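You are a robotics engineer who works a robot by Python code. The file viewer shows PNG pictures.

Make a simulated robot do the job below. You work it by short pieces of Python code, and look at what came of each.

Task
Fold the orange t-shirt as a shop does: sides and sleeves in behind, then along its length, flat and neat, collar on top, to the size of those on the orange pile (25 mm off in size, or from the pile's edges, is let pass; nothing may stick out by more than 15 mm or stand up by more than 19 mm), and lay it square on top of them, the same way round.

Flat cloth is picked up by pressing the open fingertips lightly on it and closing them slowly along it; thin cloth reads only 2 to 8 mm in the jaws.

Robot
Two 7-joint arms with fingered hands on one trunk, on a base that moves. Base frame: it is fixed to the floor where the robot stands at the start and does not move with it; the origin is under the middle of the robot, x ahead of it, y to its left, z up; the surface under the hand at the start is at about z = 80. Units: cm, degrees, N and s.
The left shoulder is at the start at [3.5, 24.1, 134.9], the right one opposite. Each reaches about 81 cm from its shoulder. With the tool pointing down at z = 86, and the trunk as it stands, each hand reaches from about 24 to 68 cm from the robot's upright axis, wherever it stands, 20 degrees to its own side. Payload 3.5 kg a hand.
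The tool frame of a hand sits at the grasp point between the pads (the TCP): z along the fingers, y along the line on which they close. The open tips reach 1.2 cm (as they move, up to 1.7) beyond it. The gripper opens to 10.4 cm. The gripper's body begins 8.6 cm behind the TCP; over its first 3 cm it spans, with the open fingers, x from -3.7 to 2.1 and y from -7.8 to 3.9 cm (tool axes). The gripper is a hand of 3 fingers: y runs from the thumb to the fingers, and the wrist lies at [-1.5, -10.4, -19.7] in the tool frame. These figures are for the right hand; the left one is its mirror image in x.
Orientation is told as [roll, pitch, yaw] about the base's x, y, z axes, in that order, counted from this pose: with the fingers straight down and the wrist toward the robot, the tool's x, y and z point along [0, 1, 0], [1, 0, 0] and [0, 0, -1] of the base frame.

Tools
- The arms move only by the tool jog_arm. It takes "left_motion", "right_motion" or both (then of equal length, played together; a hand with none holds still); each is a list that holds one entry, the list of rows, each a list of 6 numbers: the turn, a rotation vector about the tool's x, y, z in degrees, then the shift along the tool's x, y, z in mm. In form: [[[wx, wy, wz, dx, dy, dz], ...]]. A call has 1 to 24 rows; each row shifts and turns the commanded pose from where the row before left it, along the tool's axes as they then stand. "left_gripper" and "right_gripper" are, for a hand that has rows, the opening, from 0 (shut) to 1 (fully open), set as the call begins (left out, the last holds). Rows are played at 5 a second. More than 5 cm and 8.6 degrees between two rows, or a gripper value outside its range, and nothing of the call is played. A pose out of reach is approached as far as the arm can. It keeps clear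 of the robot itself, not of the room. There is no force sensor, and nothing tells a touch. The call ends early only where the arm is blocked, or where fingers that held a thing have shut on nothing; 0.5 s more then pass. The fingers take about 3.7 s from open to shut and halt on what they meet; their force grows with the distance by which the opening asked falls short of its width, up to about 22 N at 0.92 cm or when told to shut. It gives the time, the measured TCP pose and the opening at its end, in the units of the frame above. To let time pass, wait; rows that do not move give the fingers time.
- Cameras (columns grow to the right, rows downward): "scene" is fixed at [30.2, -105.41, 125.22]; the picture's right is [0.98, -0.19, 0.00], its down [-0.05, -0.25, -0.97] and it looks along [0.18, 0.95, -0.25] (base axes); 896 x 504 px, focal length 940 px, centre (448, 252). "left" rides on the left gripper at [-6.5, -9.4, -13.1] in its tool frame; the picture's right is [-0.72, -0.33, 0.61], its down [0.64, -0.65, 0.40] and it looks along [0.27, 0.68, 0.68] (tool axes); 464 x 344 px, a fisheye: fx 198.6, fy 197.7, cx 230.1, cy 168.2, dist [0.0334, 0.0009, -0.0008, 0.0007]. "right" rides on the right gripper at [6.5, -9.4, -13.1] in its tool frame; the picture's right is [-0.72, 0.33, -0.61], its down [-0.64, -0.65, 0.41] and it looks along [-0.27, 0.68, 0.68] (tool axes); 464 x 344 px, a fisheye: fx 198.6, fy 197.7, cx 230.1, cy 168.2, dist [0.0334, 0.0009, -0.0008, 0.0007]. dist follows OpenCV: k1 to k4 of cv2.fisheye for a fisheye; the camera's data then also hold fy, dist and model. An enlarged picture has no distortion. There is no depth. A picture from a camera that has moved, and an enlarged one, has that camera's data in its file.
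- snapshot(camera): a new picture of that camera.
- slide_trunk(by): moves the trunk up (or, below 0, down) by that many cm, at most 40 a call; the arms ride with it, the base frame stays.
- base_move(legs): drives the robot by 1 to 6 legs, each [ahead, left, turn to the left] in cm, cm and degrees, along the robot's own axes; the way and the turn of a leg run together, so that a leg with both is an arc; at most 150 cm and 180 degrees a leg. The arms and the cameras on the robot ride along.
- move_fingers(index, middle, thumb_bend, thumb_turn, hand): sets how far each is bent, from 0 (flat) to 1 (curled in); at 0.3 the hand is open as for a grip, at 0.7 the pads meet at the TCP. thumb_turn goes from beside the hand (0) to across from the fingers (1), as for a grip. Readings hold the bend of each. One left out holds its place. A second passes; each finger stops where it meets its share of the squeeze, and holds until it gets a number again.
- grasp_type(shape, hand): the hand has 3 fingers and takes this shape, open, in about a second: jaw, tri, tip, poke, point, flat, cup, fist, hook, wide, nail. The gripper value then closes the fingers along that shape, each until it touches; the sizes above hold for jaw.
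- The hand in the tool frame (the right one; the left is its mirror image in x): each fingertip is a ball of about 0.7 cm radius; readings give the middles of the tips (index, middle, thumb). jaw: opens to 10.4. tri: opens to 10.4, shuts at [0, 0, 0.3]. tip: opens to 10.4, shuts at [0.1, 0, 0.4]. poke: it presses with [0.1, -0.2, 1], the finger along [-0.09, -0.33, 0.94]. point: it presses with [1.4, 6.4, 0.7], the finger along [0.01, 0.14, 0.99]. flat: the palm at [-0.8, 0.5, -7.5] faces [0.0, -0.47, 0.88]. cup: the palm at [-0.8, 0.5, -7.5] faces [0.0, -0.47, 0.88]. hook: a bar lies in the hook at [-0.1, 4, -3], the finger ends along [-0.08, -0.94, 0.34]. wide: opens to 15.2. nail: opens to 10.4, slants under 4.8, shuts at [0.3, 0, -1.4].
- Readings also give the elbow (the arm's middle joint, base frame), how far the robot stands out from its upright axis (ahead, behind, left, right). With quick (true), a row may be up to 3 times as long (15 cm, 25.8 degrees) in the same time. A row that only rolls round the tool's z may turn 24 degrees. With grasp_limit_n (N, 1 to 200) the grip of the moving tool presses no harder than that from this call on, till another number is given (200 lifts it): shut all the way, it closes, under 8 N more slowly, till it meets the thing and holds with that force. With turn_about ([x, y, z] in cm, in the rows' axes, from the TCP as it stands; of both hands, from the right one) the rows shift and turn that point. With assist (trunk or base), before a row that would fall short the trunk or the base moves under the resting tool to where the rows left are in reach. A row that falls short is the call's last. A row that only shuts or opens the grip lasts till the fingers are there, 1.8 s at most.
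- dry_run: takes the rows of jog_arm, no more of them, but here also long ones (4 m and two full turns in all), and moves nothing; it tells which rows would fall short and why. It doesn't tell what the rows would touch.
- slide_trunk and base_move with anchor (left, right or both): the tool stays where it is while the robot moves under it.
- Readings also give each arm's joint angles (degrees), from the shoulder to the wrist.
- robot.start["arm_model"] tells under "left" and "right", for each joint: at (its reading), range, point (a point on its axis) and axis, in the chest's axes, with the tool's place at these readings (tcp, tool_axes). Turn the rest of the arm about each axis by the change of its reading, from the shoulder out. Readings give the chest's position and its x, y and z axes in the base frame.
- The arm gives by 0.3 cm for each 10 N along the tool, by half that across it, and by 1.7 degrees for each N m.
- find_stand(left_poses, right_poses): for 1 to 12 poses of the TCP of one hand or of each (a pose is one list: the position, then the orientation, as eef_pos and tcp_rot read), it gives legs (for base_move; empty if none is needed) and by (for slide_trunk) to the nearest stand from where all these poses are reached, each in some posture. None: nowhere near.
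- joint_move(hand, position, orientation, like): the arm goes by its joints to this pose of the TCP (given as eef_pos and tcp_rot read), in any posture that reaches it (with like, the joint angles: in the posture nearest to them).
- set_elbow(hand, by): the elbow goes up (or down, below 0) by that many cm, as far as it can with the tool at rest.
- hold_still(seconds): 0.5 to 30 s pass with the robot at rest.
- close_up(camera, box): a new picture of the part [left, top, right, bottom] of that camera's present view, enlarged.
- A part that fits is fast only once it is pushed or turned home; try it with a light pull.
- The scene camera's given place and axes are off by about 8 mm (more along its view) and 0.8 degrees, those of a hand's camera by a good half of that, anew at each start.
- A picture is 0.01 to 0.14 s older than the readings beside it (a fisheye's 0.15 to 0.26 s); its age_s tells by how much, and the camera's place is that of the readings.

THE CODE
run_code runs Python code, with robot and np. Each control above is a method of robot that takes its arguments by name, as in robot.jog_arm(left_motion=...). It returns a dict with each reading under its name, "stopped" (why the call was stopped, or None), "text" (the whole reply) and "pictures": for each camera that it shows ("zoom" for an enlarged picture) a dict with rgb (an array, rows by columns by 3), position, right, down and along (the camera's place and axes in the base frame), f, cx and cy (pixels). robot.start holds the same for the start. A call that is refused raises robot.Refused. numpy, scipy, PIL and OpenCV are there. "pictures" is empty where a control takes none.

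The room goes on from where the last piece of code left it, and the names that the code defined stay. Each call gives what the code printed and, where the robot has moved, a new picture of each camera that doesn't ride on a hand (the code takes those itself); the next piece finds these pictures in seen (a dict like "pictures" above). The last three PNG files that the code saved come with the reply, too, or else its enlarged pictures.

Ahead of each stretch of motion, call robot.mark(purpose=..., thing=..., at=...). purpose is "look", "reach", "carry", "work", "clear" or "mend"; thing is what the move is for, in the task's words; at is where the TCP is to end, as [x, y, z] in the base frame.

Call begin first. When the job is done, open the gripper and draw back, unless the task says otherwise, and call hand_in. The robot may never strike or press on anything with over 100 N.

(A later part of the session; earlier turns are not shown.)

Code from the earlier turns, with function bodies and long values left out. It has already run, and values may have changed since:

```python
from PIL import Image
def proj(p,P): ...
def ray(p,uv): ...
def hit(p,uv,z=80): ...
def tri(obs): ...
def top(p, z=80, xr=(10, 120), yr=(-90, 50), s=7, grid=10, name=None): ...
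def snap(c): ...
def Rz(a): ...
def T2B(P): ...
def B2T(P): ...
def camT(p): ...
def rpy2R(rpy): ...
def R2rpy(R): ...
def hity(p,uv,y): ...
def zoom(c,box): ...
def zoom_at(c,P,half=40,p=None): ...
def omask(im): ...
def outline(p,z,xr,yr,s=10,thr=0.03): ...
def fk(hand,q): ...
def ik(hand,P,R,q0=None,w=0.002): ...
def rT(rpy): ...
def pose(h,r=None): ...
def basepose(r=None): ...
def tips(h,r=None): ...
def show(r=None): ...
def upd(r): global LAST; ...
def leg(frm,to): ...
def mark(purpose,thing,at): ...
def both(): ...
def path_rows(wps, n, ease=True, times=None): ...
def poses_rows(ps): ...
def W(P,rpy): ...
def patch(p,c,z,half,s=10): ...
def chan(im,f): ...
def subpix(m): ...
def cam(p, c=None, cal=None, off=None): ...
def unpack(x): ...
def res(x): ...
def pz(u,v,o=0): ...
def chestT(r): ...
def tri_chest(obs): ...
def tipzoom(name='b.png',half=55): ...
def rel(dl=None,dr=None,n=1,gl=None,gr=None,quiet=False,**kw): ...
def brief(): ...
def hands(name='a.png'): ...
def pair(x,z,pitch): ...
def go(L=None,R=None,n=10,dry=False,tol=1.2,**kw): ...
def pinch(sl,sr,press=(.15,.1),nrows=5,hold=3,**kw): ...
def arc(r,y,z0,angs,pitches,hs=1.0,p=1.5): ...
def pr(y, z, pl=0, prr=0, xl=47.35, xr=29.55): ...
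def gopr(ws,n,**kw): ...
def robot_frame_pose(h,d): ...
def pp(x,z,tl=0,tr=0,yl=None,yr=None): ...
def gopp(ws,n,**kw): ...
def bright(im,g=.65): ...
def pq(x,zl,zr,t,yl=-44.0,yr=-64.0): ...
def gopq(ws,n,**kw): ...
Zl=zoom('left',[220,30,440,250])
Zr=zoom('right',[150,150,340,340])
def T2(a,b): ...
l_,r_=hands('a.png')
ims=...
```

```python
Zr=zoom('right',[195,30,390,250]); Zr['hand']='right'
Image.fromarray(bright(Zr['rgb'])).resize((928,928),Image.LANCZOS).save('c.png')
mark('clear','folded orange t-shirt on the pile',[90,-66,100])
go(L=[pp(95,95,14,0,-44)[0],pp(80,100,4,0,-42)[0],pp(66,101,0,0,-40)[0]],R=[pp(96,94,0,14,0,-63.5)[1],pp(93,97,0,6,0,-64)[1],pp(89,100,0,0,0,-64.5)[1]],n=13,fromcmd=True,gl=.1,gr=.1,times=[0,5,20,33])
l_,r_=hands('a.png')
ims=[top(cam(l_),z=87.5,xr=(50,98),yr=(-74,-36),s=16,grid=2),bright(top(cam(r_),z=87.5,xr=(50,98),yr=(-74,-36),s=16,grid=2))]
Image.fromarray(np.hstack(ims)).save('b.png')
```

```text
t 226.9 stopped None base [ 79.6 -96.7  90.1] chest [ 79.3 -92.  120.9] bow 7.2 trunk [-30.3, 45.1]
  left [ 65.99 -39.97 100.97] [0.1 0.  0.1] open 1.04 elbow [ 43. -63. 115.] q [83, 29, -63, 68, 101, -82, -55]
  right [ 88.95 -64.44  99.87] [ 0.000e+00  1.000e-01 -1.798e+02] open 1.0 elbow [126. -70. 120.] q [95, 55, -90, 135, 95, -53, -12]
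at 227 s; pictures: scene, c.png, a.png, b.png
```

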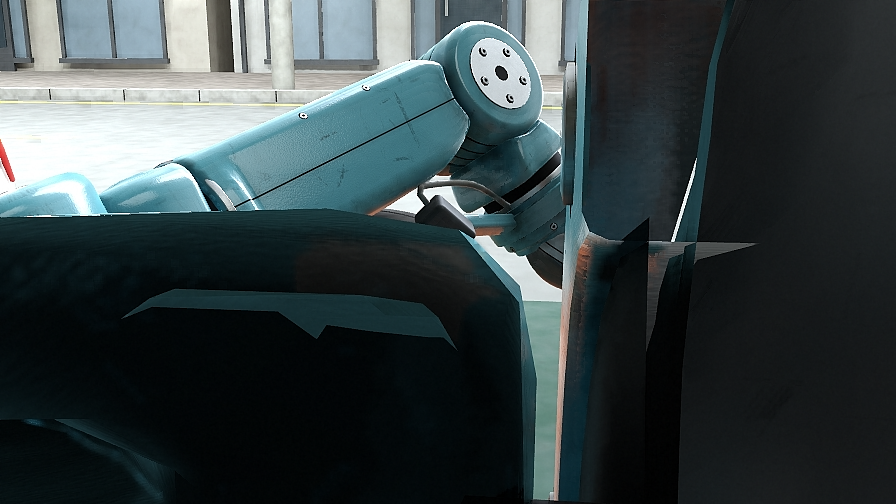

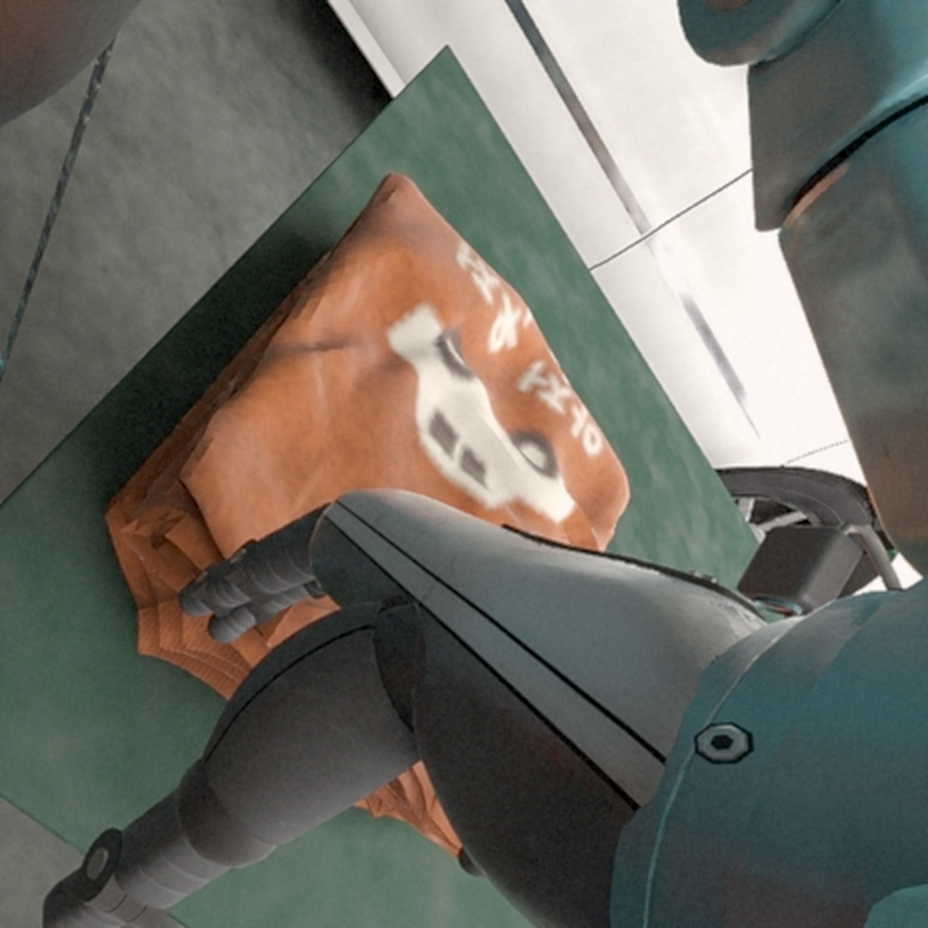

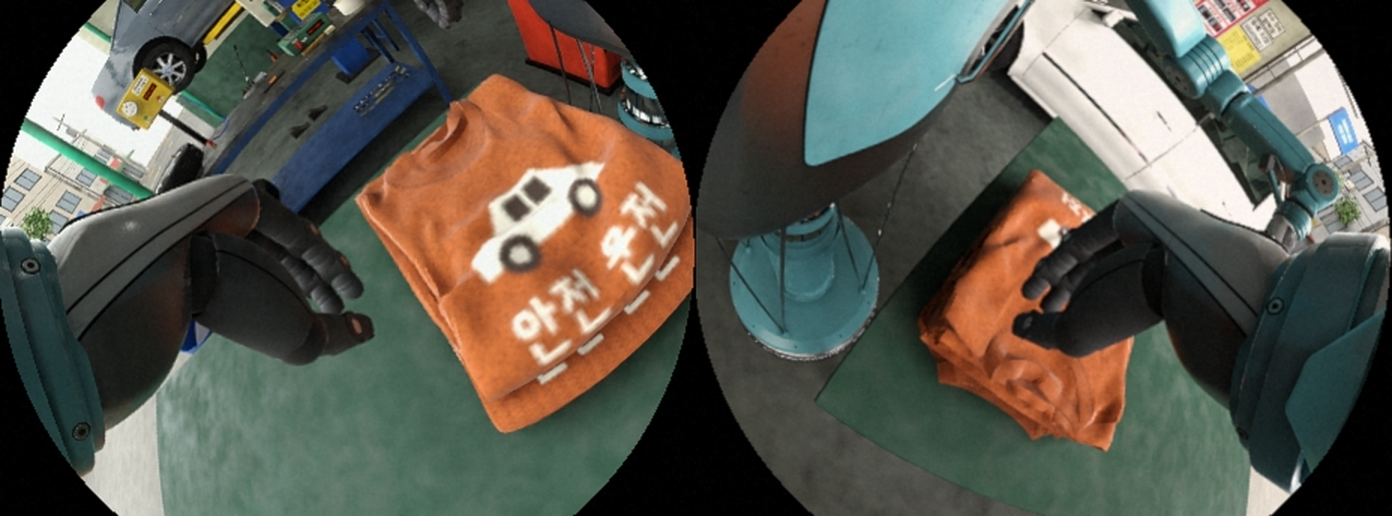

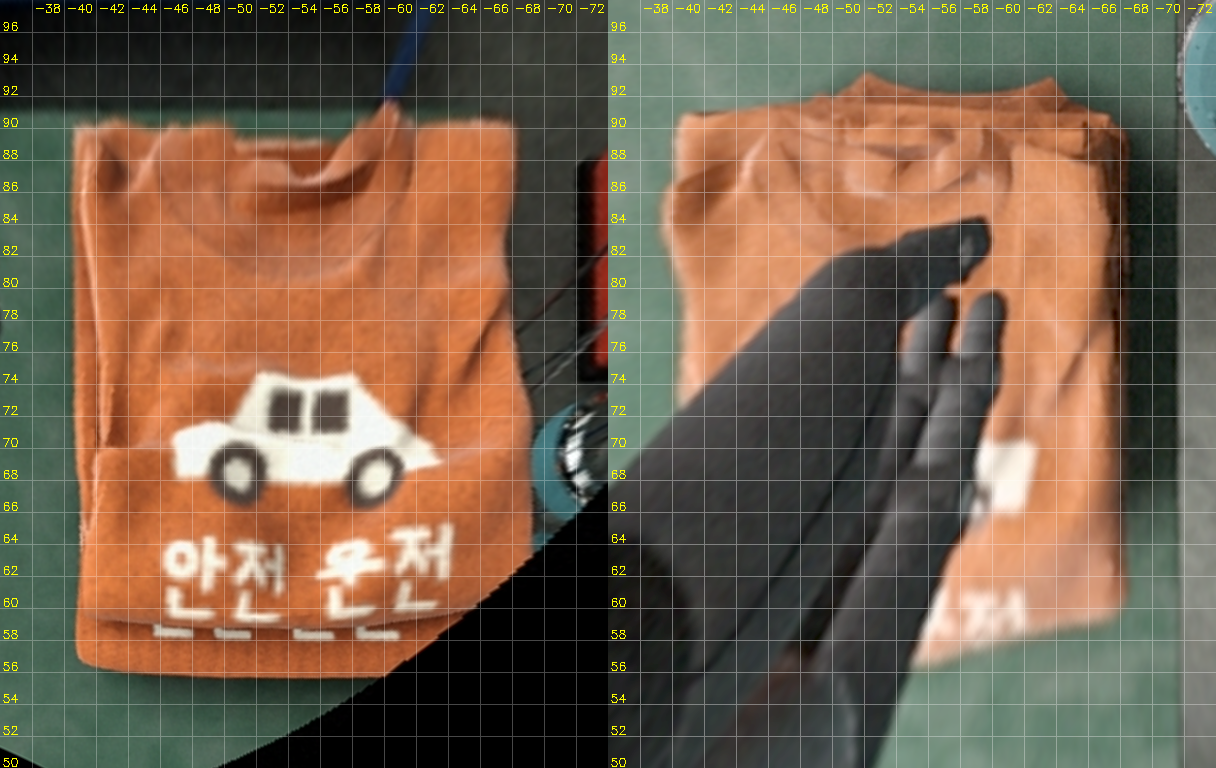

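```python
Zl=zoom('left',[225,35,464,300]); Zl['hand']='left'
Image.fromarray(Zl['rgb']).resize((1100,1100),Image.LANCZOS).save('a.png')
Zr=zoom('right',[135,170,300,310]); Zr['hand']='right'
Image.fromarray(bright(Zr['rgb'],.75)).resize((1100,1100),Image.LANCZOS).save('b.png')
Zl2=zoom('left',[230,45,360,175]); Zl2['hand']='left'
Image.fromarray(Zl2['rgb']).resize((1000,1000),Image.LANCZOS).save('c.png')
```

```text
at 227 s; pictures: a.png, b.png, c.png
```

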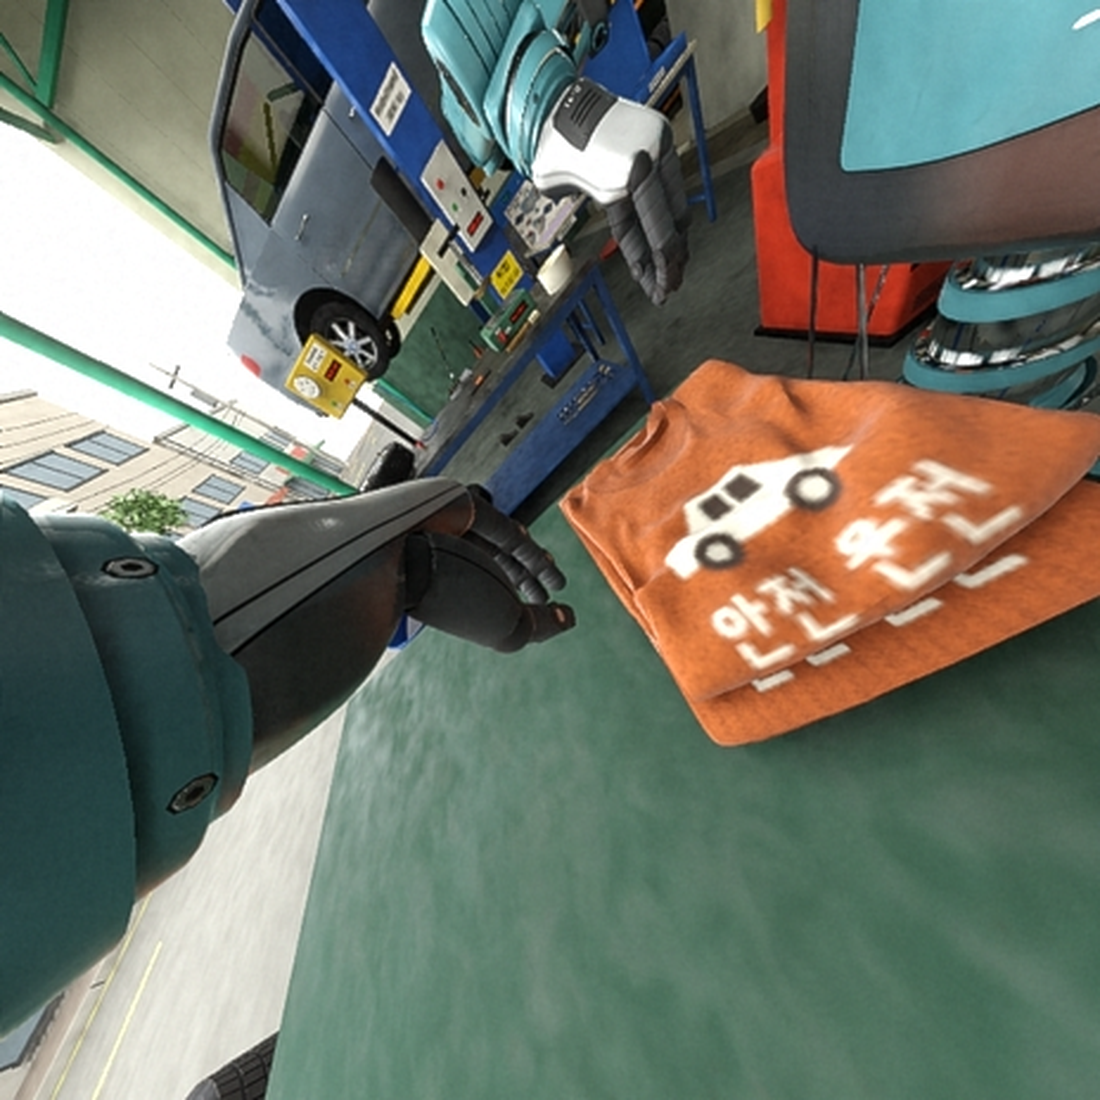

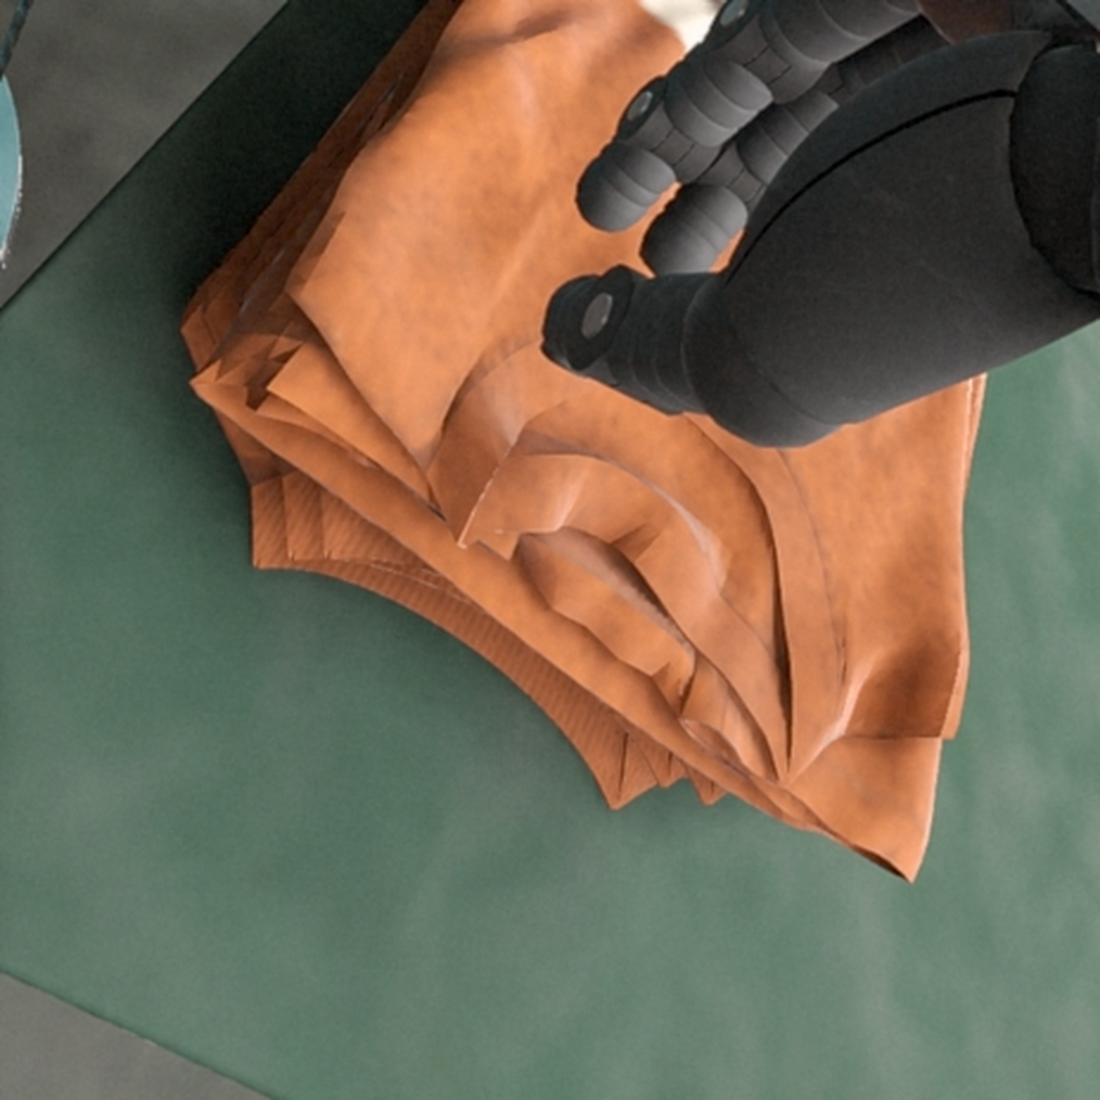

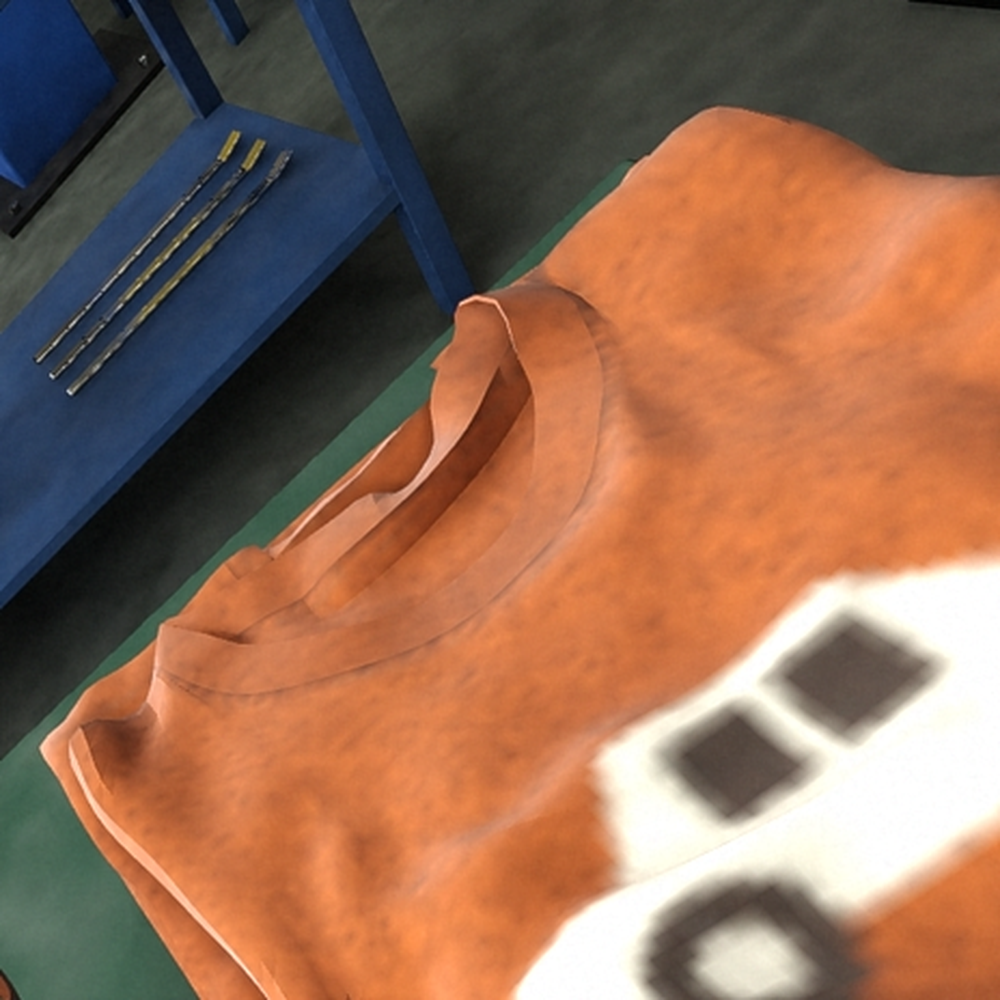

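```python
import inspect
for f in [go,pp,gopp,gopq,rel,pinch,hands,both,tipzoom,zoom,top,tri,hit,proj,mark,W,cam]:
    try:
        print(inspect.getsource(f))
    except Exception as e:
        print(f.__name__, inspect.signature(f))
print(pose('left'),pose('right'))
hands('now')
```

```text
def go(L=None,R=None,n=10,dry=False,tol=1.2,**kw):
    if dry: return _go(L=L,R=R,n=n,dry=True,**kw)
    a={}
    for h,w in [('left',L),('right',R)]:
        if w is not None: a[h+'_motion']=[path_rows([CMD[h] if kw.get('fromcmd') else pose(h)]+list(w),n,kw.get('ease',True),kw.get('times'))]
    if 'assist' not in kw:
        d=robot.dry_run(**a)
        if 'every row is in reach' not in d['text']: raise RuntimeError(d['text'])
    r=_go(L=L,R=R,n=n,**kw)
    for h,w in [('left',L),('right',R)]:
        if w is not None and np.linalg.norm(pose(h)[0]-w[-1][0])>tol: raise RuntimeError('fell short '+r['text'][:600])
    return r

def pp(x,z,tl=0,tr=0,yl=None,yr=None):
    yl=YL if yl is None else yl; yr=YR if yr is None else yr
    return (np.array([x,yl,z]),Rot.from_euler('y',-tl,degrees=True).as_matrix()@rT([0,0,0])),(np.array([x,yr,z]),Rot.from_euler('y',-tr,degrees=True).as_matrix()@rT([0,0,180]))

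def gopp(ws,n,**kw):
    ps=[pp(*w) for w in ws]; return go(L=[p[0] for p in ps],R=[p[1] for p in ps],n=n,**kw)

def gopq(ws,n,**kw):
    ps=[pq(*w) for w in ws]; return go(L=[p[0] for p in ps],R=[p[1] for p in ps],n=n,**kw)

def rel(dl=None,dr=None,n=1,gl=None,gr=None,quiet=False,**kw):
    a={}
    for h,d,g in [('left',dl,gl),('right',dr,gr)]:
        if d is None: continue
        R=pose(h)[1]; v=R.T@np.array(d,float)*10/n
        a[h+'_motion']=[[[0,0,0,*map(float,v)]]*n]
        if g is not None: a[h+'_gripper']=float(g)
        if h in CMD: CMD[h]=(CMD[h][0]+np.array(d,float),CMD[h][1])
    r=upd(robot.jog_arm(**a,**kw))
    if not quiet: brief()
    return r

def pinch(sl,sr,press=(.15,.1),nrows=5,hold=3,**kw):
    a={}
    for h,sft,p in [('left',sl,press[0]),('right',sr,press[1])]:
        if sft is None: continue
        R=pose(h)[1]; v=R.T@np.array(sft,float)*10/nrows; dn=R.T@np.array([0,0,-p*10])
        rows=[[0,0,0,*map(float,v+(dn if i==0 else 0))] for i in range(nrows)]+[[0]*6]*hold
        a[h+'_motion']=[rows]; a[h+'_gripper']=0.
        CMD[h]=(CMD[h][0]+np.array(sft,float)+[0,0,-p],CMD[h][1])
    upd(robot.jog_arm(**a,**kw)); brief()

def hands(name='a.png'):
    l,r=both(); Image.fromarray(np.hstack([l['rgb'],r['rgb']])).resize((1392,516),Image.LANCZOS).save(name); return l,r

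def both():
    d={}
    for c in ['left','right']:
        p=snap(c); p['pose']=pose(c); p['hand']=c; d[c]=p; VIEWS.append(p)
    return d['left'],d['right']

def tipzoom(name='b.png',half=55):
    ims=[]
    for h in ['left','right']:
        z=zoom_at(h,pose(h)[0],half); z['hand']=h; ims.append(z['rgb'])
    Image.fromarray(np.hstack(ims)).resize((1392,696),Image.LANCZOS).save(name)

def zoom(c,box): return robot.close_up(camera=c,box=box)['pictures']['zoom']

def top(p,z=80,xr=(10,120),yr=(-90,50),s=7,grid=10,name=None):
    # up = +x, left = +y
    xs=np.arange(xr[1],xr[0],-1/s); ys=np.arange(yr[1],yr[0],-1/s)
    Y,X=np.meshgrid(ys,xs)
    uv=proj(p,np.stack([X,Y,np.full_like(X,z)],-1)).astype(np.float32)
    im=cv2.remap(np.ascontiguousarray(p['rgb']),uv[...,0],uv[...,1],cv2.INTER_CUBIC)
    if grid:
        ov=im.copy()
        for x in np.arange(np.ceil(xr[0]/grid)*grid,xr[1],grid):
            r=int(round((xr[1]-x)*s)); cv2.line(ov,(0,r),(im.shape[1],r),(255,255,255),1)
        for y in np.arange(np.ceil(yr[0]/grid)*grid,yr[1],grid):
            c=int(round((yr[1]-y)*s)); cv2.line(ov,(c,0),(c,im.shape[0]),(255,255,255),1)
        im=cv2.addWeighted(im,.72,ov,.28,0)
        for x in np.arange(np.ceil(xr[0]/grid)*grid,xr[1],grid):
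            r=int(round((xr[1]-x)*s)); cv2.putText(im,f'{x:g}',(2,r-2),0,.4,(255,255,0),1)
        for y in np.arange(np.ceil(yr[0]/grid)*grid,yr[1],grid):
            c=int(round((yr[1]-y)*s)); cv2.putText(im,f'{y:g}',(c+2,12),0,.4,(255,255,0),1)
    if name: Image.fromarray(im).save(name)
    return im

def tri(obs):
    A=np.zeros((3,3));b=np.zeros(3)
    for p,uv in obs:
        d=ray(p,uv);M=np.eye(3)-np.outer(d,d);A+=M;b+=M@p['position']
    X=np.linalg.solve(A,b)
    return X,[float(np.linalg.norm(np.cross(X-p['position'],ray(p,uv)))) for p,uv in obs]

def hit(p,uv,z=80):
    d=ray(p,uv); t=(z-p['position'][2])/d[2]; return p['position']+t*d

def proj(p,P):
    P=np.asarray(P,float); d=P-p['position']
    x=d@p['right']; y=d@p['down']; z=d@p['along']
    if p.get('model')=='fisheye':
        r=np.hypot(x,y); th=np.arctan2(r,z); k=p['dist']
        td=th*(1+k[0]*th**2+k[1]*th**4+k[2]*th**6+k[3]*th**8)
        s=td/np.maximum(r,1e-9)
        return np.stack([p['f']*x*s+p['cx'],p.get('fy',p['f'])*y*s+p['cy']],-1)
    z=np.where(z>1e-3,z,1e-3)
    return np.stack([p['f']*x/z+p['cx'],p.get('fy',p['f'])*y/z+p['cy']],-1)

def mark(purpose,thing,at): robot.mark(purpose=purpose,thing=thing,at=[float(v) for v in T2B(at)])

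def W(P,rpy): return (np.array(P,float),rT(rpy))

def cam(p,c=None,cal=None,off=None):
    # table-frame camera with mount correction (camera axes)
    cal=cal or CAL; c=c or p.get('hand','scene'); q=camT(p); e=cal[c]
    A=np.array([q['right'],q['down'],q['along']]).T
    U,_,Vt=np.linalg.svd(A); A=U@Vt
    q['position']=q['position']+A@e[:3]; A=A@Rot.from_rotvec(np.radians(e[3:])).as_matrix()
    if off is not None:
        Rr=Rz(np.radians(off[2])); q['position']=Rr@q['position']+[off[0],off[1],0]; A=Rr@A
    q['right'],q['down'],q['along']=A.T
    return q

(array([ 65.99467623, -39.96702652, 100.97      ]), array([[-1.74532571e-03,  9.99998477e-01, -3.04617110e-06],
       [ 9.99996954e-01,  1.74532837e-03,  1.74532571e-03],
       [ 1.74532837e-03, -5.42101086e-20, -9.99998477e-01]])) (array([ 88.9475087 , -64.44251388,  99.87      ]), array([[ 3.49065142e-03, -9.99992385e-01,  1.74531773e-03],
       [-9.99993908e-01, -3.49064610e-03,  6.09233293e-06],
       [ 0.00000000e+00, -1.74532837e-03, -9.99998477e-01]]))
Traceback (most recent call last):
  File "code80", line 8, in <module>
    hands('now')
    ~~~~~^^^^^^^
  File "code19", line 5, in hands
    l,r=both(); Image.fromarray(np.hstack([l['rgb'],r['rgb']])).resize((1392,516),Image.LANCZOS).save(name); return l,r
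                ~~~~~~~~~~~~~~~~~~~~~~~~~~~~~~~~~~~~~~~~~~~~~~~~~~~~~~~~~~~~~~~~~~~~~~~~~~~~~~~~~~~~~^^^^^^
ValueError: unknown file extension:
at 227 s; pictures: none, as the robot has not moved
```

```python
l,r=hands('a.png')
t1=top(cam(l),z=87.5,xr=(48,98),yr=(-76,-32),s=14,grid=5)
t2=top(cam(r),z=87.5,xr=(48,98),yr=(-76,-32),s=14,grid=5)
Image.fromarray(np.hstack([t1,t2])).save('b.png')
print(cam(l)['position'],cam(r)['position'])
```

```text
[ 57.28496077 -46.42099689 113.29388792] [ 98.84151322 -71.08688339 113.76781517]
at 227 s; pictures: a.png, b.png
```

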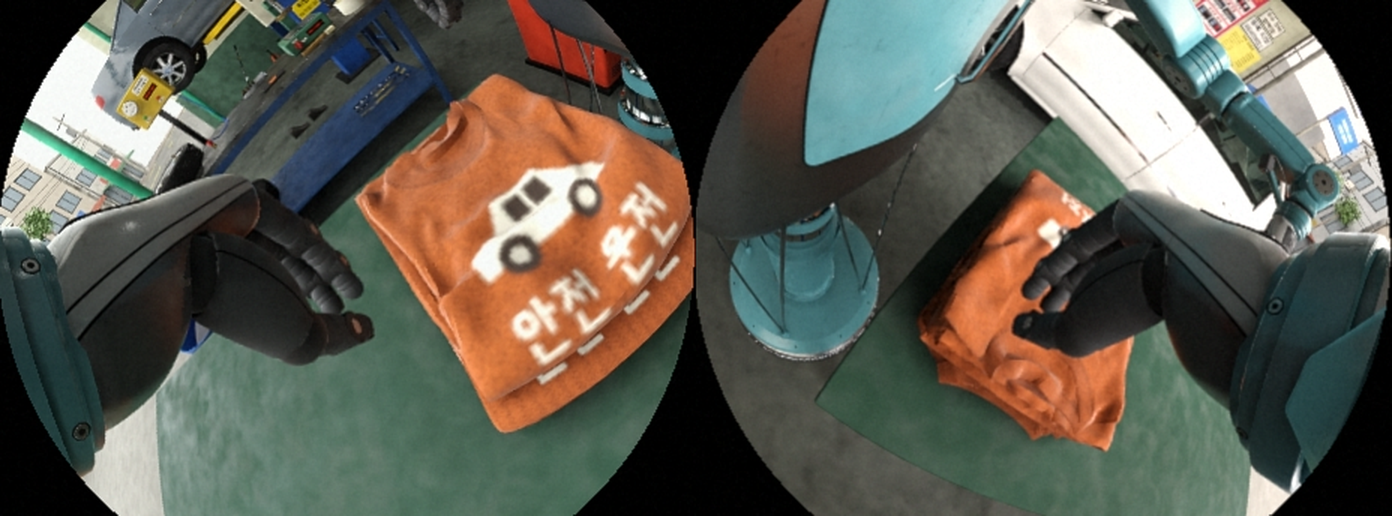

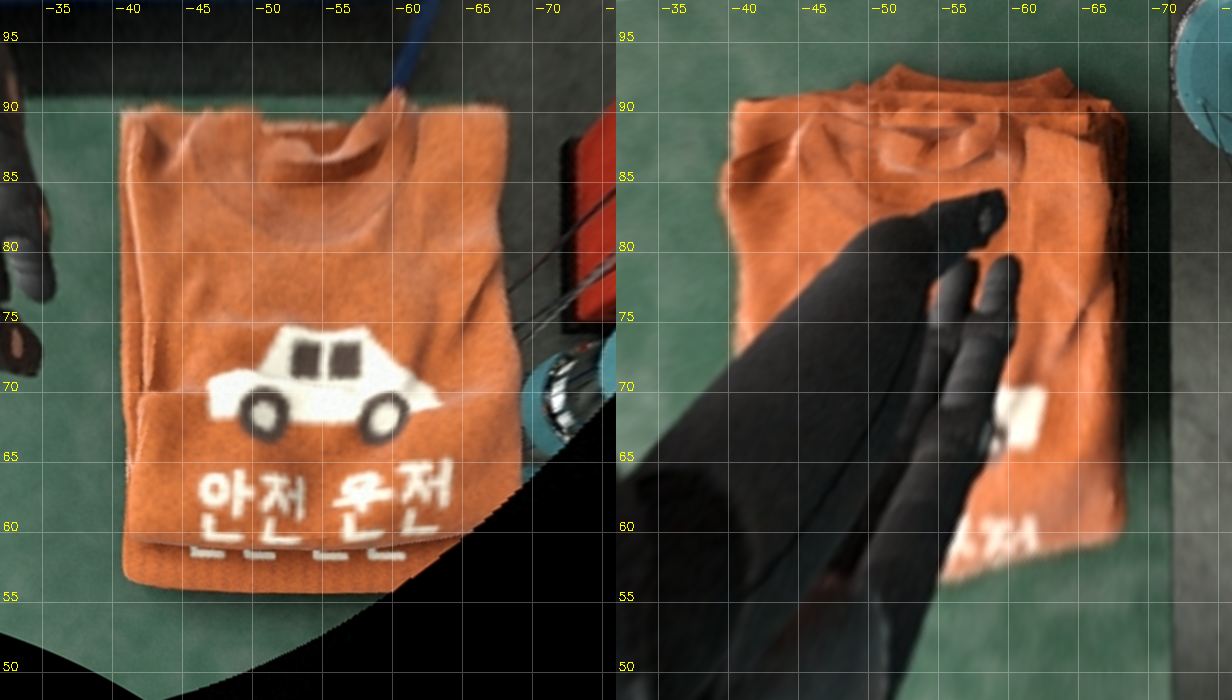

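```python
zl=zoom('left',[225,35,464,300]); zl['hand']='left'
zr=zoom('right',[130,100,320,310]); zr['hand']='right'
Image.fromarray(zl['rgb']).save('a.png'); Image.fromarray(bright(zr['rgb'])).save('b.png')
print(zl['rgb'].shape,zr['rgb'].shape)
```

```text
(464, 464, 3) (464, 464, 3)
at 227 s; pictures: a.png, b.png
```

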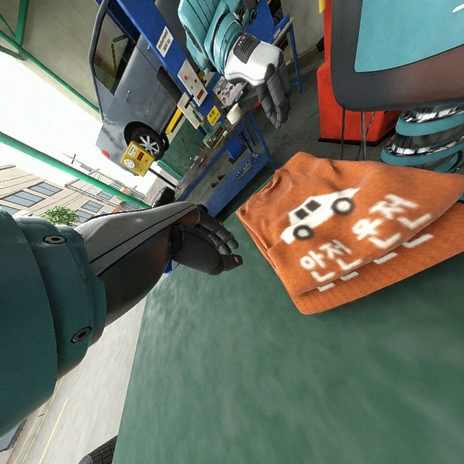

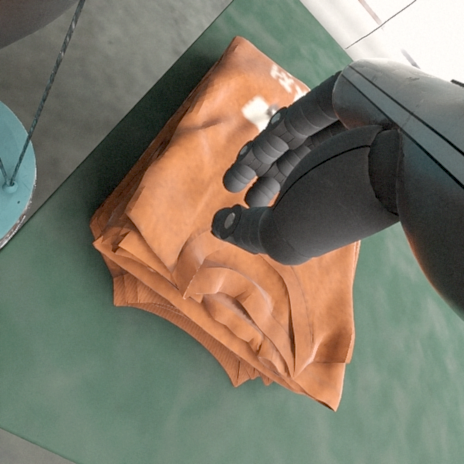

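```python
def zz(c,cx,cy,h):
    z=zoom(c,[cx-h,cy-h,cx+h,cy+h]); z['hand']=c; return z
Z1=zz('left',290,110,55); Z2=zz('left',335,215,60); Z3=zz('left',370,110,60)
Z4=zz('right',185,235,45); Z5=zz('right',245,265,45); Z6=zz('right',200,165,55)
Image.fromarray(np.hstack([Z1['rgb'],Z2['rgb'],Z3['rgb']])).save('a.png')
Image.fromarray(np.hstack([Z4['rgb'],Z5['rgb'],Z6['rgb']])).save('b.png')
```

```text
at 227 s; pictures: a.png, b.png
```

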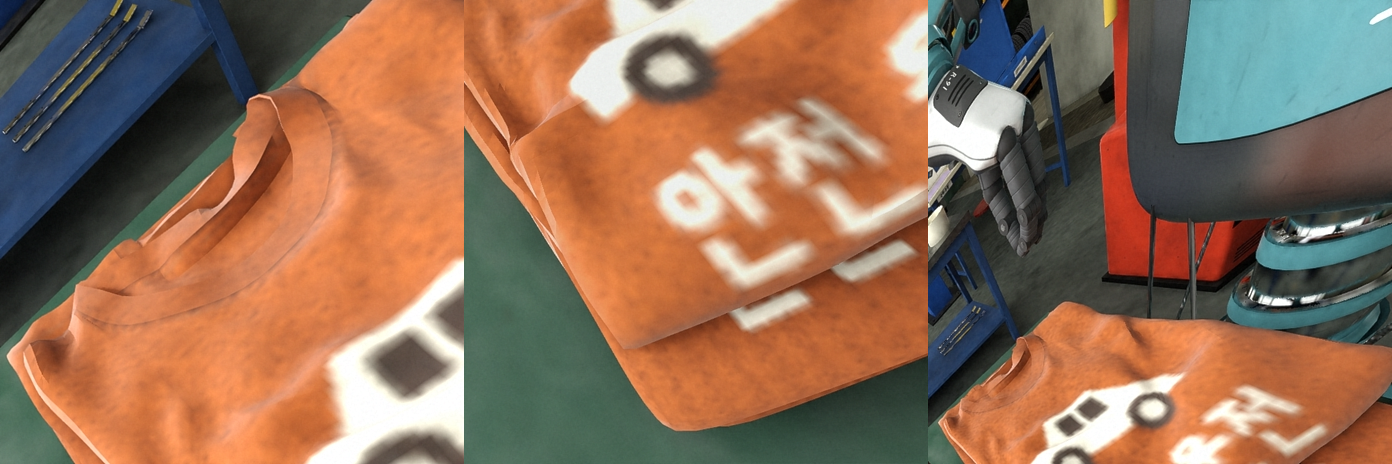

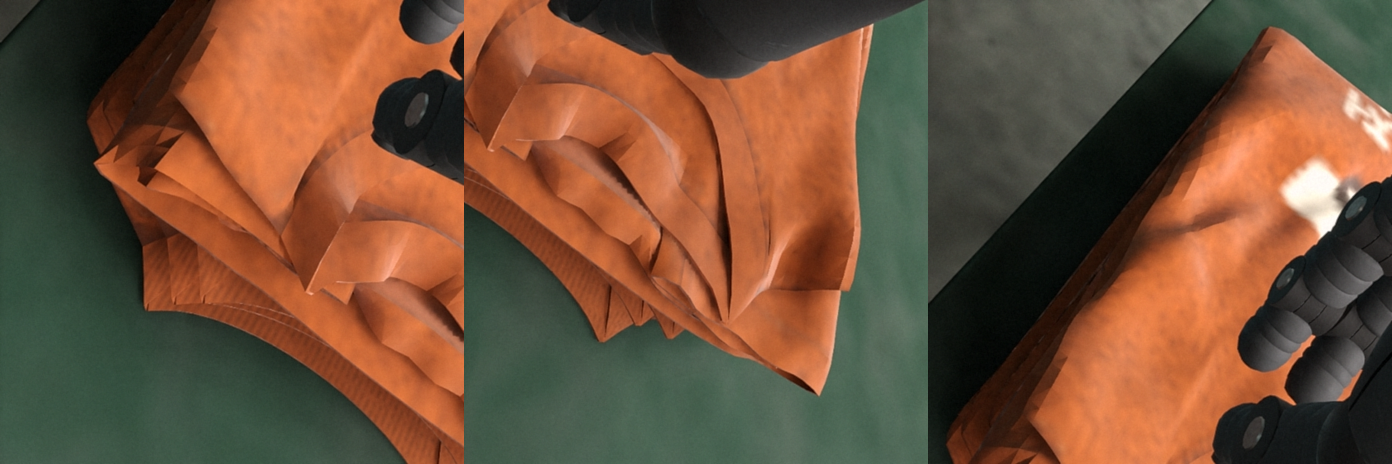

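```python
c1,c2,c3,c4,c5,c6=[cam(z) for z in (Z1,Z2,Z3,Z4,Z5,Z6)]
for n,o in [('L hem',[(c1,(8,355)),(c5,(358,394))]),('L shoulder',[(c1,(27,345)),(c5,(386,290))]),('L tip',[(c1,(78,285)),(c5,(264,320))]),('R tip',[(c1,(250,98)),(c4,(308,293))]),('R shoulder',[(c3,(134,303)),(c4,(177,95))])]:
    X,e=tri(o); print(n,X.round(2),np.round(e,2))
for z in (85.5,86.5,87.5):
    print(z,'Lfold',hit(c2,(160,346),z).round(1),'midfold',hit(c2,(460,230),z).round(1),'Rfold',hit(c6,(342,28),z).round(1),'Rhem',hit(c4,(95,163),z).round(1))
for z in (84,85): print(z,'pile L corner',hit(c2,(205,428),z).round(1),'pile edge',hit(c2,(460,358),z).round(1))
for t in (20,30,40):
    for x in (60,55.5):
        a,b=pp(x,86.5,t,t,-43.5,-64.8)
        for h,p in (('left',a),('right',b)):
            rows=path_rows([pose(h),p],16)
            d=robot.dry_run(**{h+'_motion':[rows]}); print(t,x,h,d['text'][:260])
```

```text
L hem [ 90.58 -40.45  87.06] [0.37 0.37]
L shoulder [ 87.22 -42.18  89.3 ] [0.35 0.35]
L tip [ 90.36 -46.54  87.32] [0.26 0.26]
R tip [ 90.49 -59.65  88.32] [0.24 0.24]
R shoulder [ 88.21 -66.56  88.89] [0.02 0.02]
85.5 Lfold [ 59.8 -41.   85.5] midfold [ 58.5 -52.8  85.5] Rfold [ 57.6 -67.8  85.5] Rhem [ 90.1 -66.9  85.5]
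86.5 Lfold [ 59.7 -41.1  86.5] midfold [ 58.5 -52.6  86.5] Rfold [ 59.  -67.9  86.5] Rhem [ 90.4 -67.   86.5]
87.5 Lfold [ 59.6 -41.3  87.5] midfold [ 58.5 -52.3  87.5] Rfold [ 60.5 -68.1  87.5] Rhem [ 90.7 -67.2  87.5]
84 pile L corner [ 56.6 -40.3  84. ] pile edge [ 55.4 -49.7  84. ]
85 pile L corner [ 56.7 -40.5  85. ] pile edge [ 55.5 -49.6  85. ]
20 60 left every row is in reach
left fingertips at the last pose, as now bent (base frame): [[44.4, -61.1, 86.5], [44.9, -59.5, 86.5], [42.3, -59.8, 85.8]]
20 60 right every row is in reach
right fingertips at the last pose, as now bent (base frame): [[35.6, -80.5, 85.8], [36.1, -78.9, 85.8], [38.0, -80.7, 86.7]]
20 55.5 left every row is in reach
left fingertips at the last pose, as now bent (base frame): [[40.1, -59.7, 86.5], [40.7, -58.1, 86.5], [38.1, -58.4, 85.8]]
20 55.5 right right hand would fall short: row 15, 16 (row 15: joint 2 at its end (1 is at the shoulder); short by 1.4 cm and 1.0 degrees; no clear posture reaches the last pose from here; it does with the base 7.1 cm ahead and 7.1 to the left; it does with the tool turned 
30 60 left every row is in reach
left fingertips at the last pose, as now bent (base frame): [[44.4, -61.1, 86.7], [44.9, -59.5, 86.7], [42.5, -59.8, 85.6]]
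30 60 right right hand would fall short: row 15, 16 (row 15: joint 2 at its end (1 is at the shoulder); short by 0.8 cm and 1.0 degrees; no clear posture reaches the last pose from here; it does with the base 0.0 cm ahead and 10.0 to the left; it does with the tool turned
30 55.5 left every row is in reach
left fingertips at the last pose, as now bent (base frame): [[40.1, -59.7, 86.7], [40.6, -58.1, 86.7], [38.2, -58.4, 85.6]]
30 55.5 right right hand would fall short: row 13, 14, 15, 16 (row 13: joint 2 at its end (1 is at the shoulder); short by 0.4 cm and 0.0 degrees; no clear posture reaches the last pose from here; it does with the base 7.1 cm ahead and 7.1 to the left; it does with the tool
40 60 left every row is in reach
left fingertips at the last pose, as now bent (base frame): [[44.4, -61.1, 87.0], [44.9, -59.5, 87.0], [42.7, -59.9, 85.4]]
40 60 right right hand would fall short: row 14, 15, 16 (row 14: joint 2 at its end (1 is at the shoulder); short by 2.2 cm and 3.0 degrees; no clear posture reaches the last pose from here; it does with the base 7.1 cm ahead and 7.1 to the left; it does with the tool tur
40 55.5 left every row is in reach
left fingertips at the last pose, as now bent (base frame): [[40.0, -59.7, 87.0], [40.6, -58.1, 86.9], [38.3, -58.5, 85.4]]
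40 55.5 right right hand would fall short: row 13, 14, 15, 16 (row 13: joint 2 at its end (1 is at the shoulder); short by 2.7 cm and 3.0 degrees; no clear posture reaches the last pose from here; it does with the base 0.0 cm ahead and 20.0 to the left; it does with the too
at 227 s; pictures: scene
```

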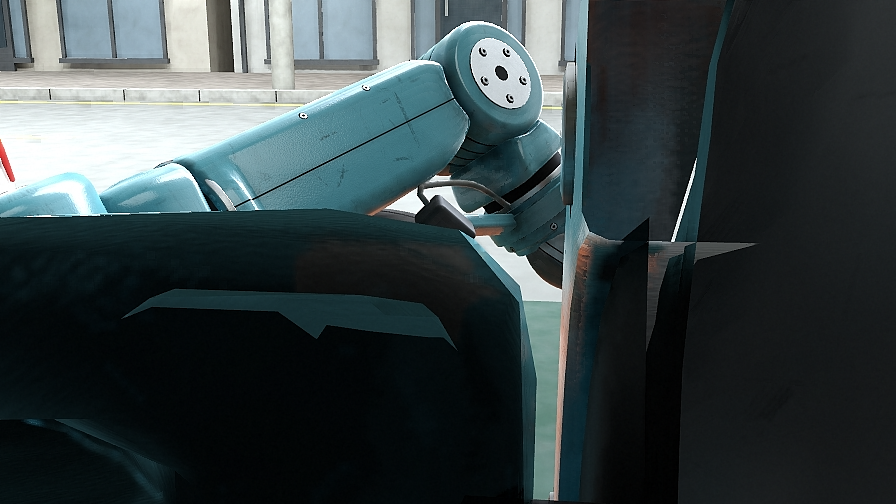

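```python
mark('mend','fold end of the orange t-shirt',[59.5,-54,92])
r=upd(robot.base_move(legs=[[0,12,0]])); print(r['stopped']); print(basepose()); brief()
for x,z in ((59.5,92),(60.5,86.8),(56,87)):
    a,b=pp(x,z,35,35,-44.5,-63.7)
    d=robot.dry_run(left_motion=[path_rows([pose('left'),a],14)],right_motion=[path_rows([pose('right'),b],14)]); print(x,z,d['text'][:300])
```

```text
None
(np.float64(67.1696985263584), np.float64(-96.59290243013781), np.float64(89.9))
left cmd [ 66 -40 101] at [ 53.9  -39.96 100.94] [0.1 0.  0.1] open 1.04 tipz [99.93 99.87 99.98] bend [0.66, 0.66, 0.66, 1.0] None
right cmd [ 89.  -64.5 100. ] at [ 76.82 -64.42  99.88] [-1.000e-01  1.000e-01 -1.798e+02] open 1.0 tipz [98.76 98.85 98.85] bend [0.66, 0.66, 0.66, 1.0] None
59.5 92 every row is in reach
left fingertips at the last pose, as now bent (base frame): [[43.7, -61.9, 92.3], [44.2, -60.2, 92.3], [41.9, -60.6, 91.0]]
right fingertips at the last pose, as now bent (base frame): [[35.8, -79.5, 91.0], [36.3, -77.8, 90.9], [37.9, -79.5, 92.5]]
60.5 86.8 every row is in reach
left fingertips at the last pose, as now bent (base frame): [[44.7, -62.2, 87.1], [45.2, -60.5, 87.1], [42.8, -60.9, 85.8]]
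right fingertips at the last pose, as now bent (base frame): [[36.8, -79.8, 85.8], [37.3, -78.2, 85.7], [38.9, -79.9, 87.3]]
56 87 every row is in reach
left fingertips at the last pose, as now bent (base frame): [[40.4, -60.8, 87.3], [40.9, -59.1, 87.3], [38.6, -59.5, 86.0]]
right fingertips at the last pose, as now bent (base frame): [[32.5, -78.4, 86.0], [33.0, -76.8, 85.9], [34.6, -78.5, 87.5]]
at 228 s; pictures: scene
```

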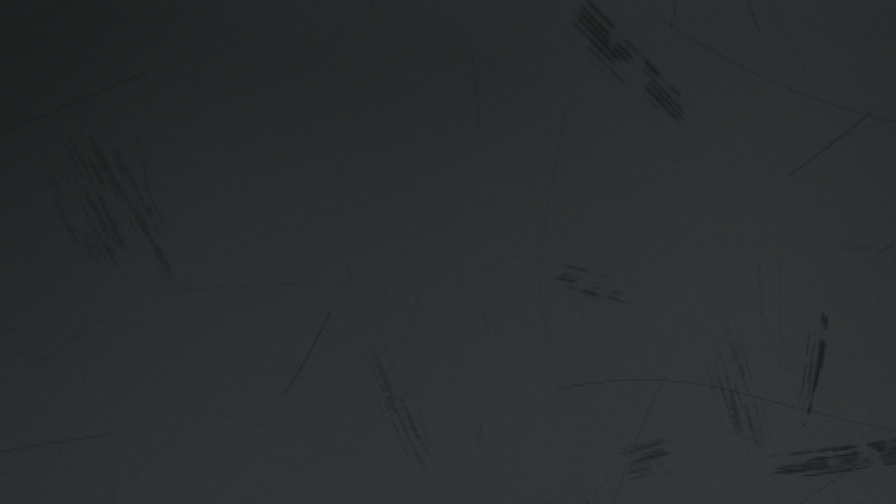

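```python
l1,r1=hands('a.png')
Y1=zz('left',335,150,60); Y2=zz('left',385,110,60); Y3=zz('right',190,190,55)
Image.fromarray(np.hstack([Y1['rgb'],Y2['rgb'],Y3['rgb']])).save('b.png')
gopp([(59.3,92,35,35,-44.5,-63.7)],10,gl=.46,gr=.46); brief()
l2,r2=hands('c.png'); print(tips('left').round(2),tips('right').round(2))
```

```text
t 231.6 stopped None base [ 67.1 -96.6  89.9] chest [ 67.2 -92.  120.9] bow 7.2 trunk [-30.3, 45.1]
  left [ 59.41 -44.47  91.86] [  0.1 -34.8   0.1] open 4.72 elbow [ 30. -69. 103.] q [53, 31, -47, 71, 120, -66, -80]
  right [ 59.41 -63.71  92.01] [1.0e-01 3.5e+01 1.8e+02] open 4.68 elbow [ 84. -61. 117.] q [91, -8, -97, 91, 84, -82, 9]
left cmd [ 59.3 -44.5  92. ] at [ 59.41 -44.47  91.86] [  0.1 -34.8   0.1] open 4.72 tipz [92.58 92.62 89.14] bend [0.52, 0.52, 0.53, 1.0] None
right cmd [ 59.3 -63.7  92. ] at [ 59.41 -63.71  92.01] [1.0e-01 3.5e+01 1.8e+02] open 4.68 tipz [89.14 89.19 92.89] bend [0.52, 0.52, 0.53, 1.0] None
[[ 62.2  -45.05  93.28]
 [ 62.19 -43.41  93.32]
 [ 56.99 -44.47  89.84]] [[ 57.09 -64.31  89.84]
 [ 57.1  -62.63  89.89]
 [ 62.15 -63.65  93.59]]
at 232 s; pictures: scene, a.png, b.png, c.png
```

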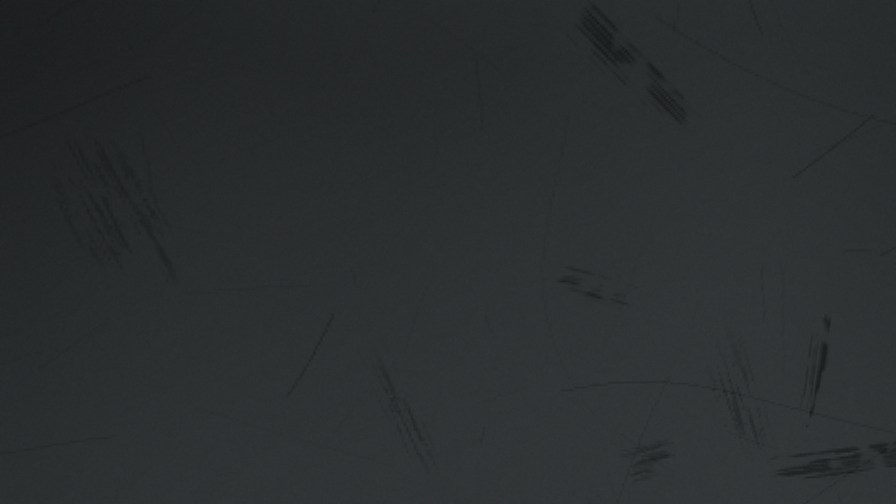

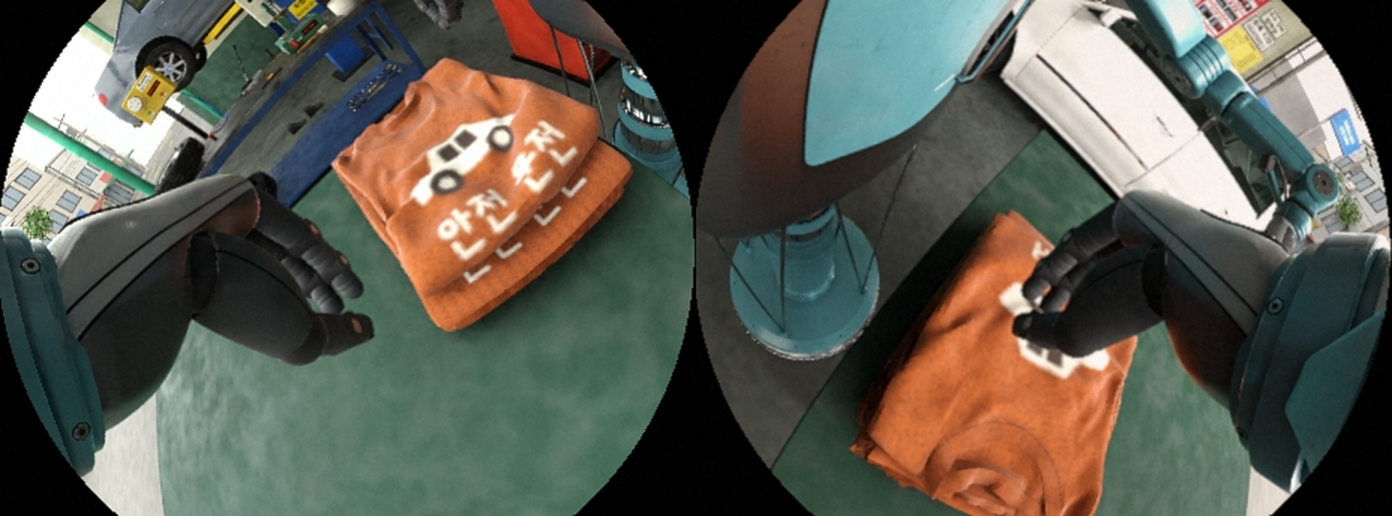

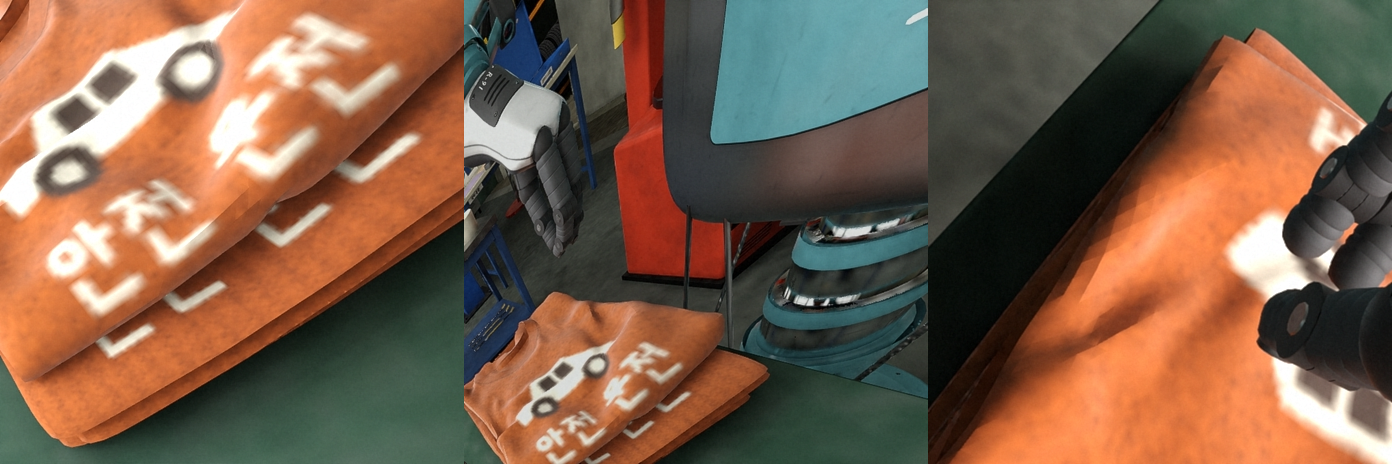

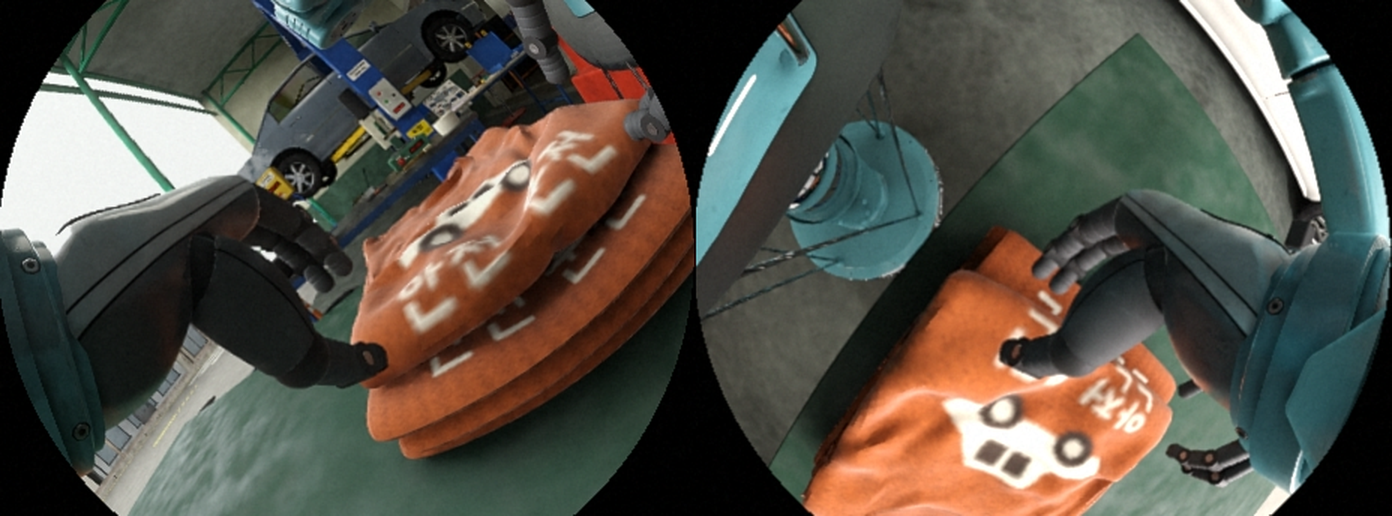

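```python
X1=zz('left',290,215,50); X2=zz('left',385,125,50); X3=zz('right',205,190,50)
Image.fromarray(np.hstack([X1['rgb'],X2['rgb'],X3['rgb']])).save('a.png')
ts=[top(cam(p),z=85.3,xr=(50,70),yr=(-72,-37),s=19,grid=2.5) for p in (l,l1,l2,r2)]
Image.fromarray(np.vstack([np.hstack(ts[:2]),np.hstack(ts[2:])])).save('b.png')
```

```text
at 232 s; pictures: a.png, b.png
```

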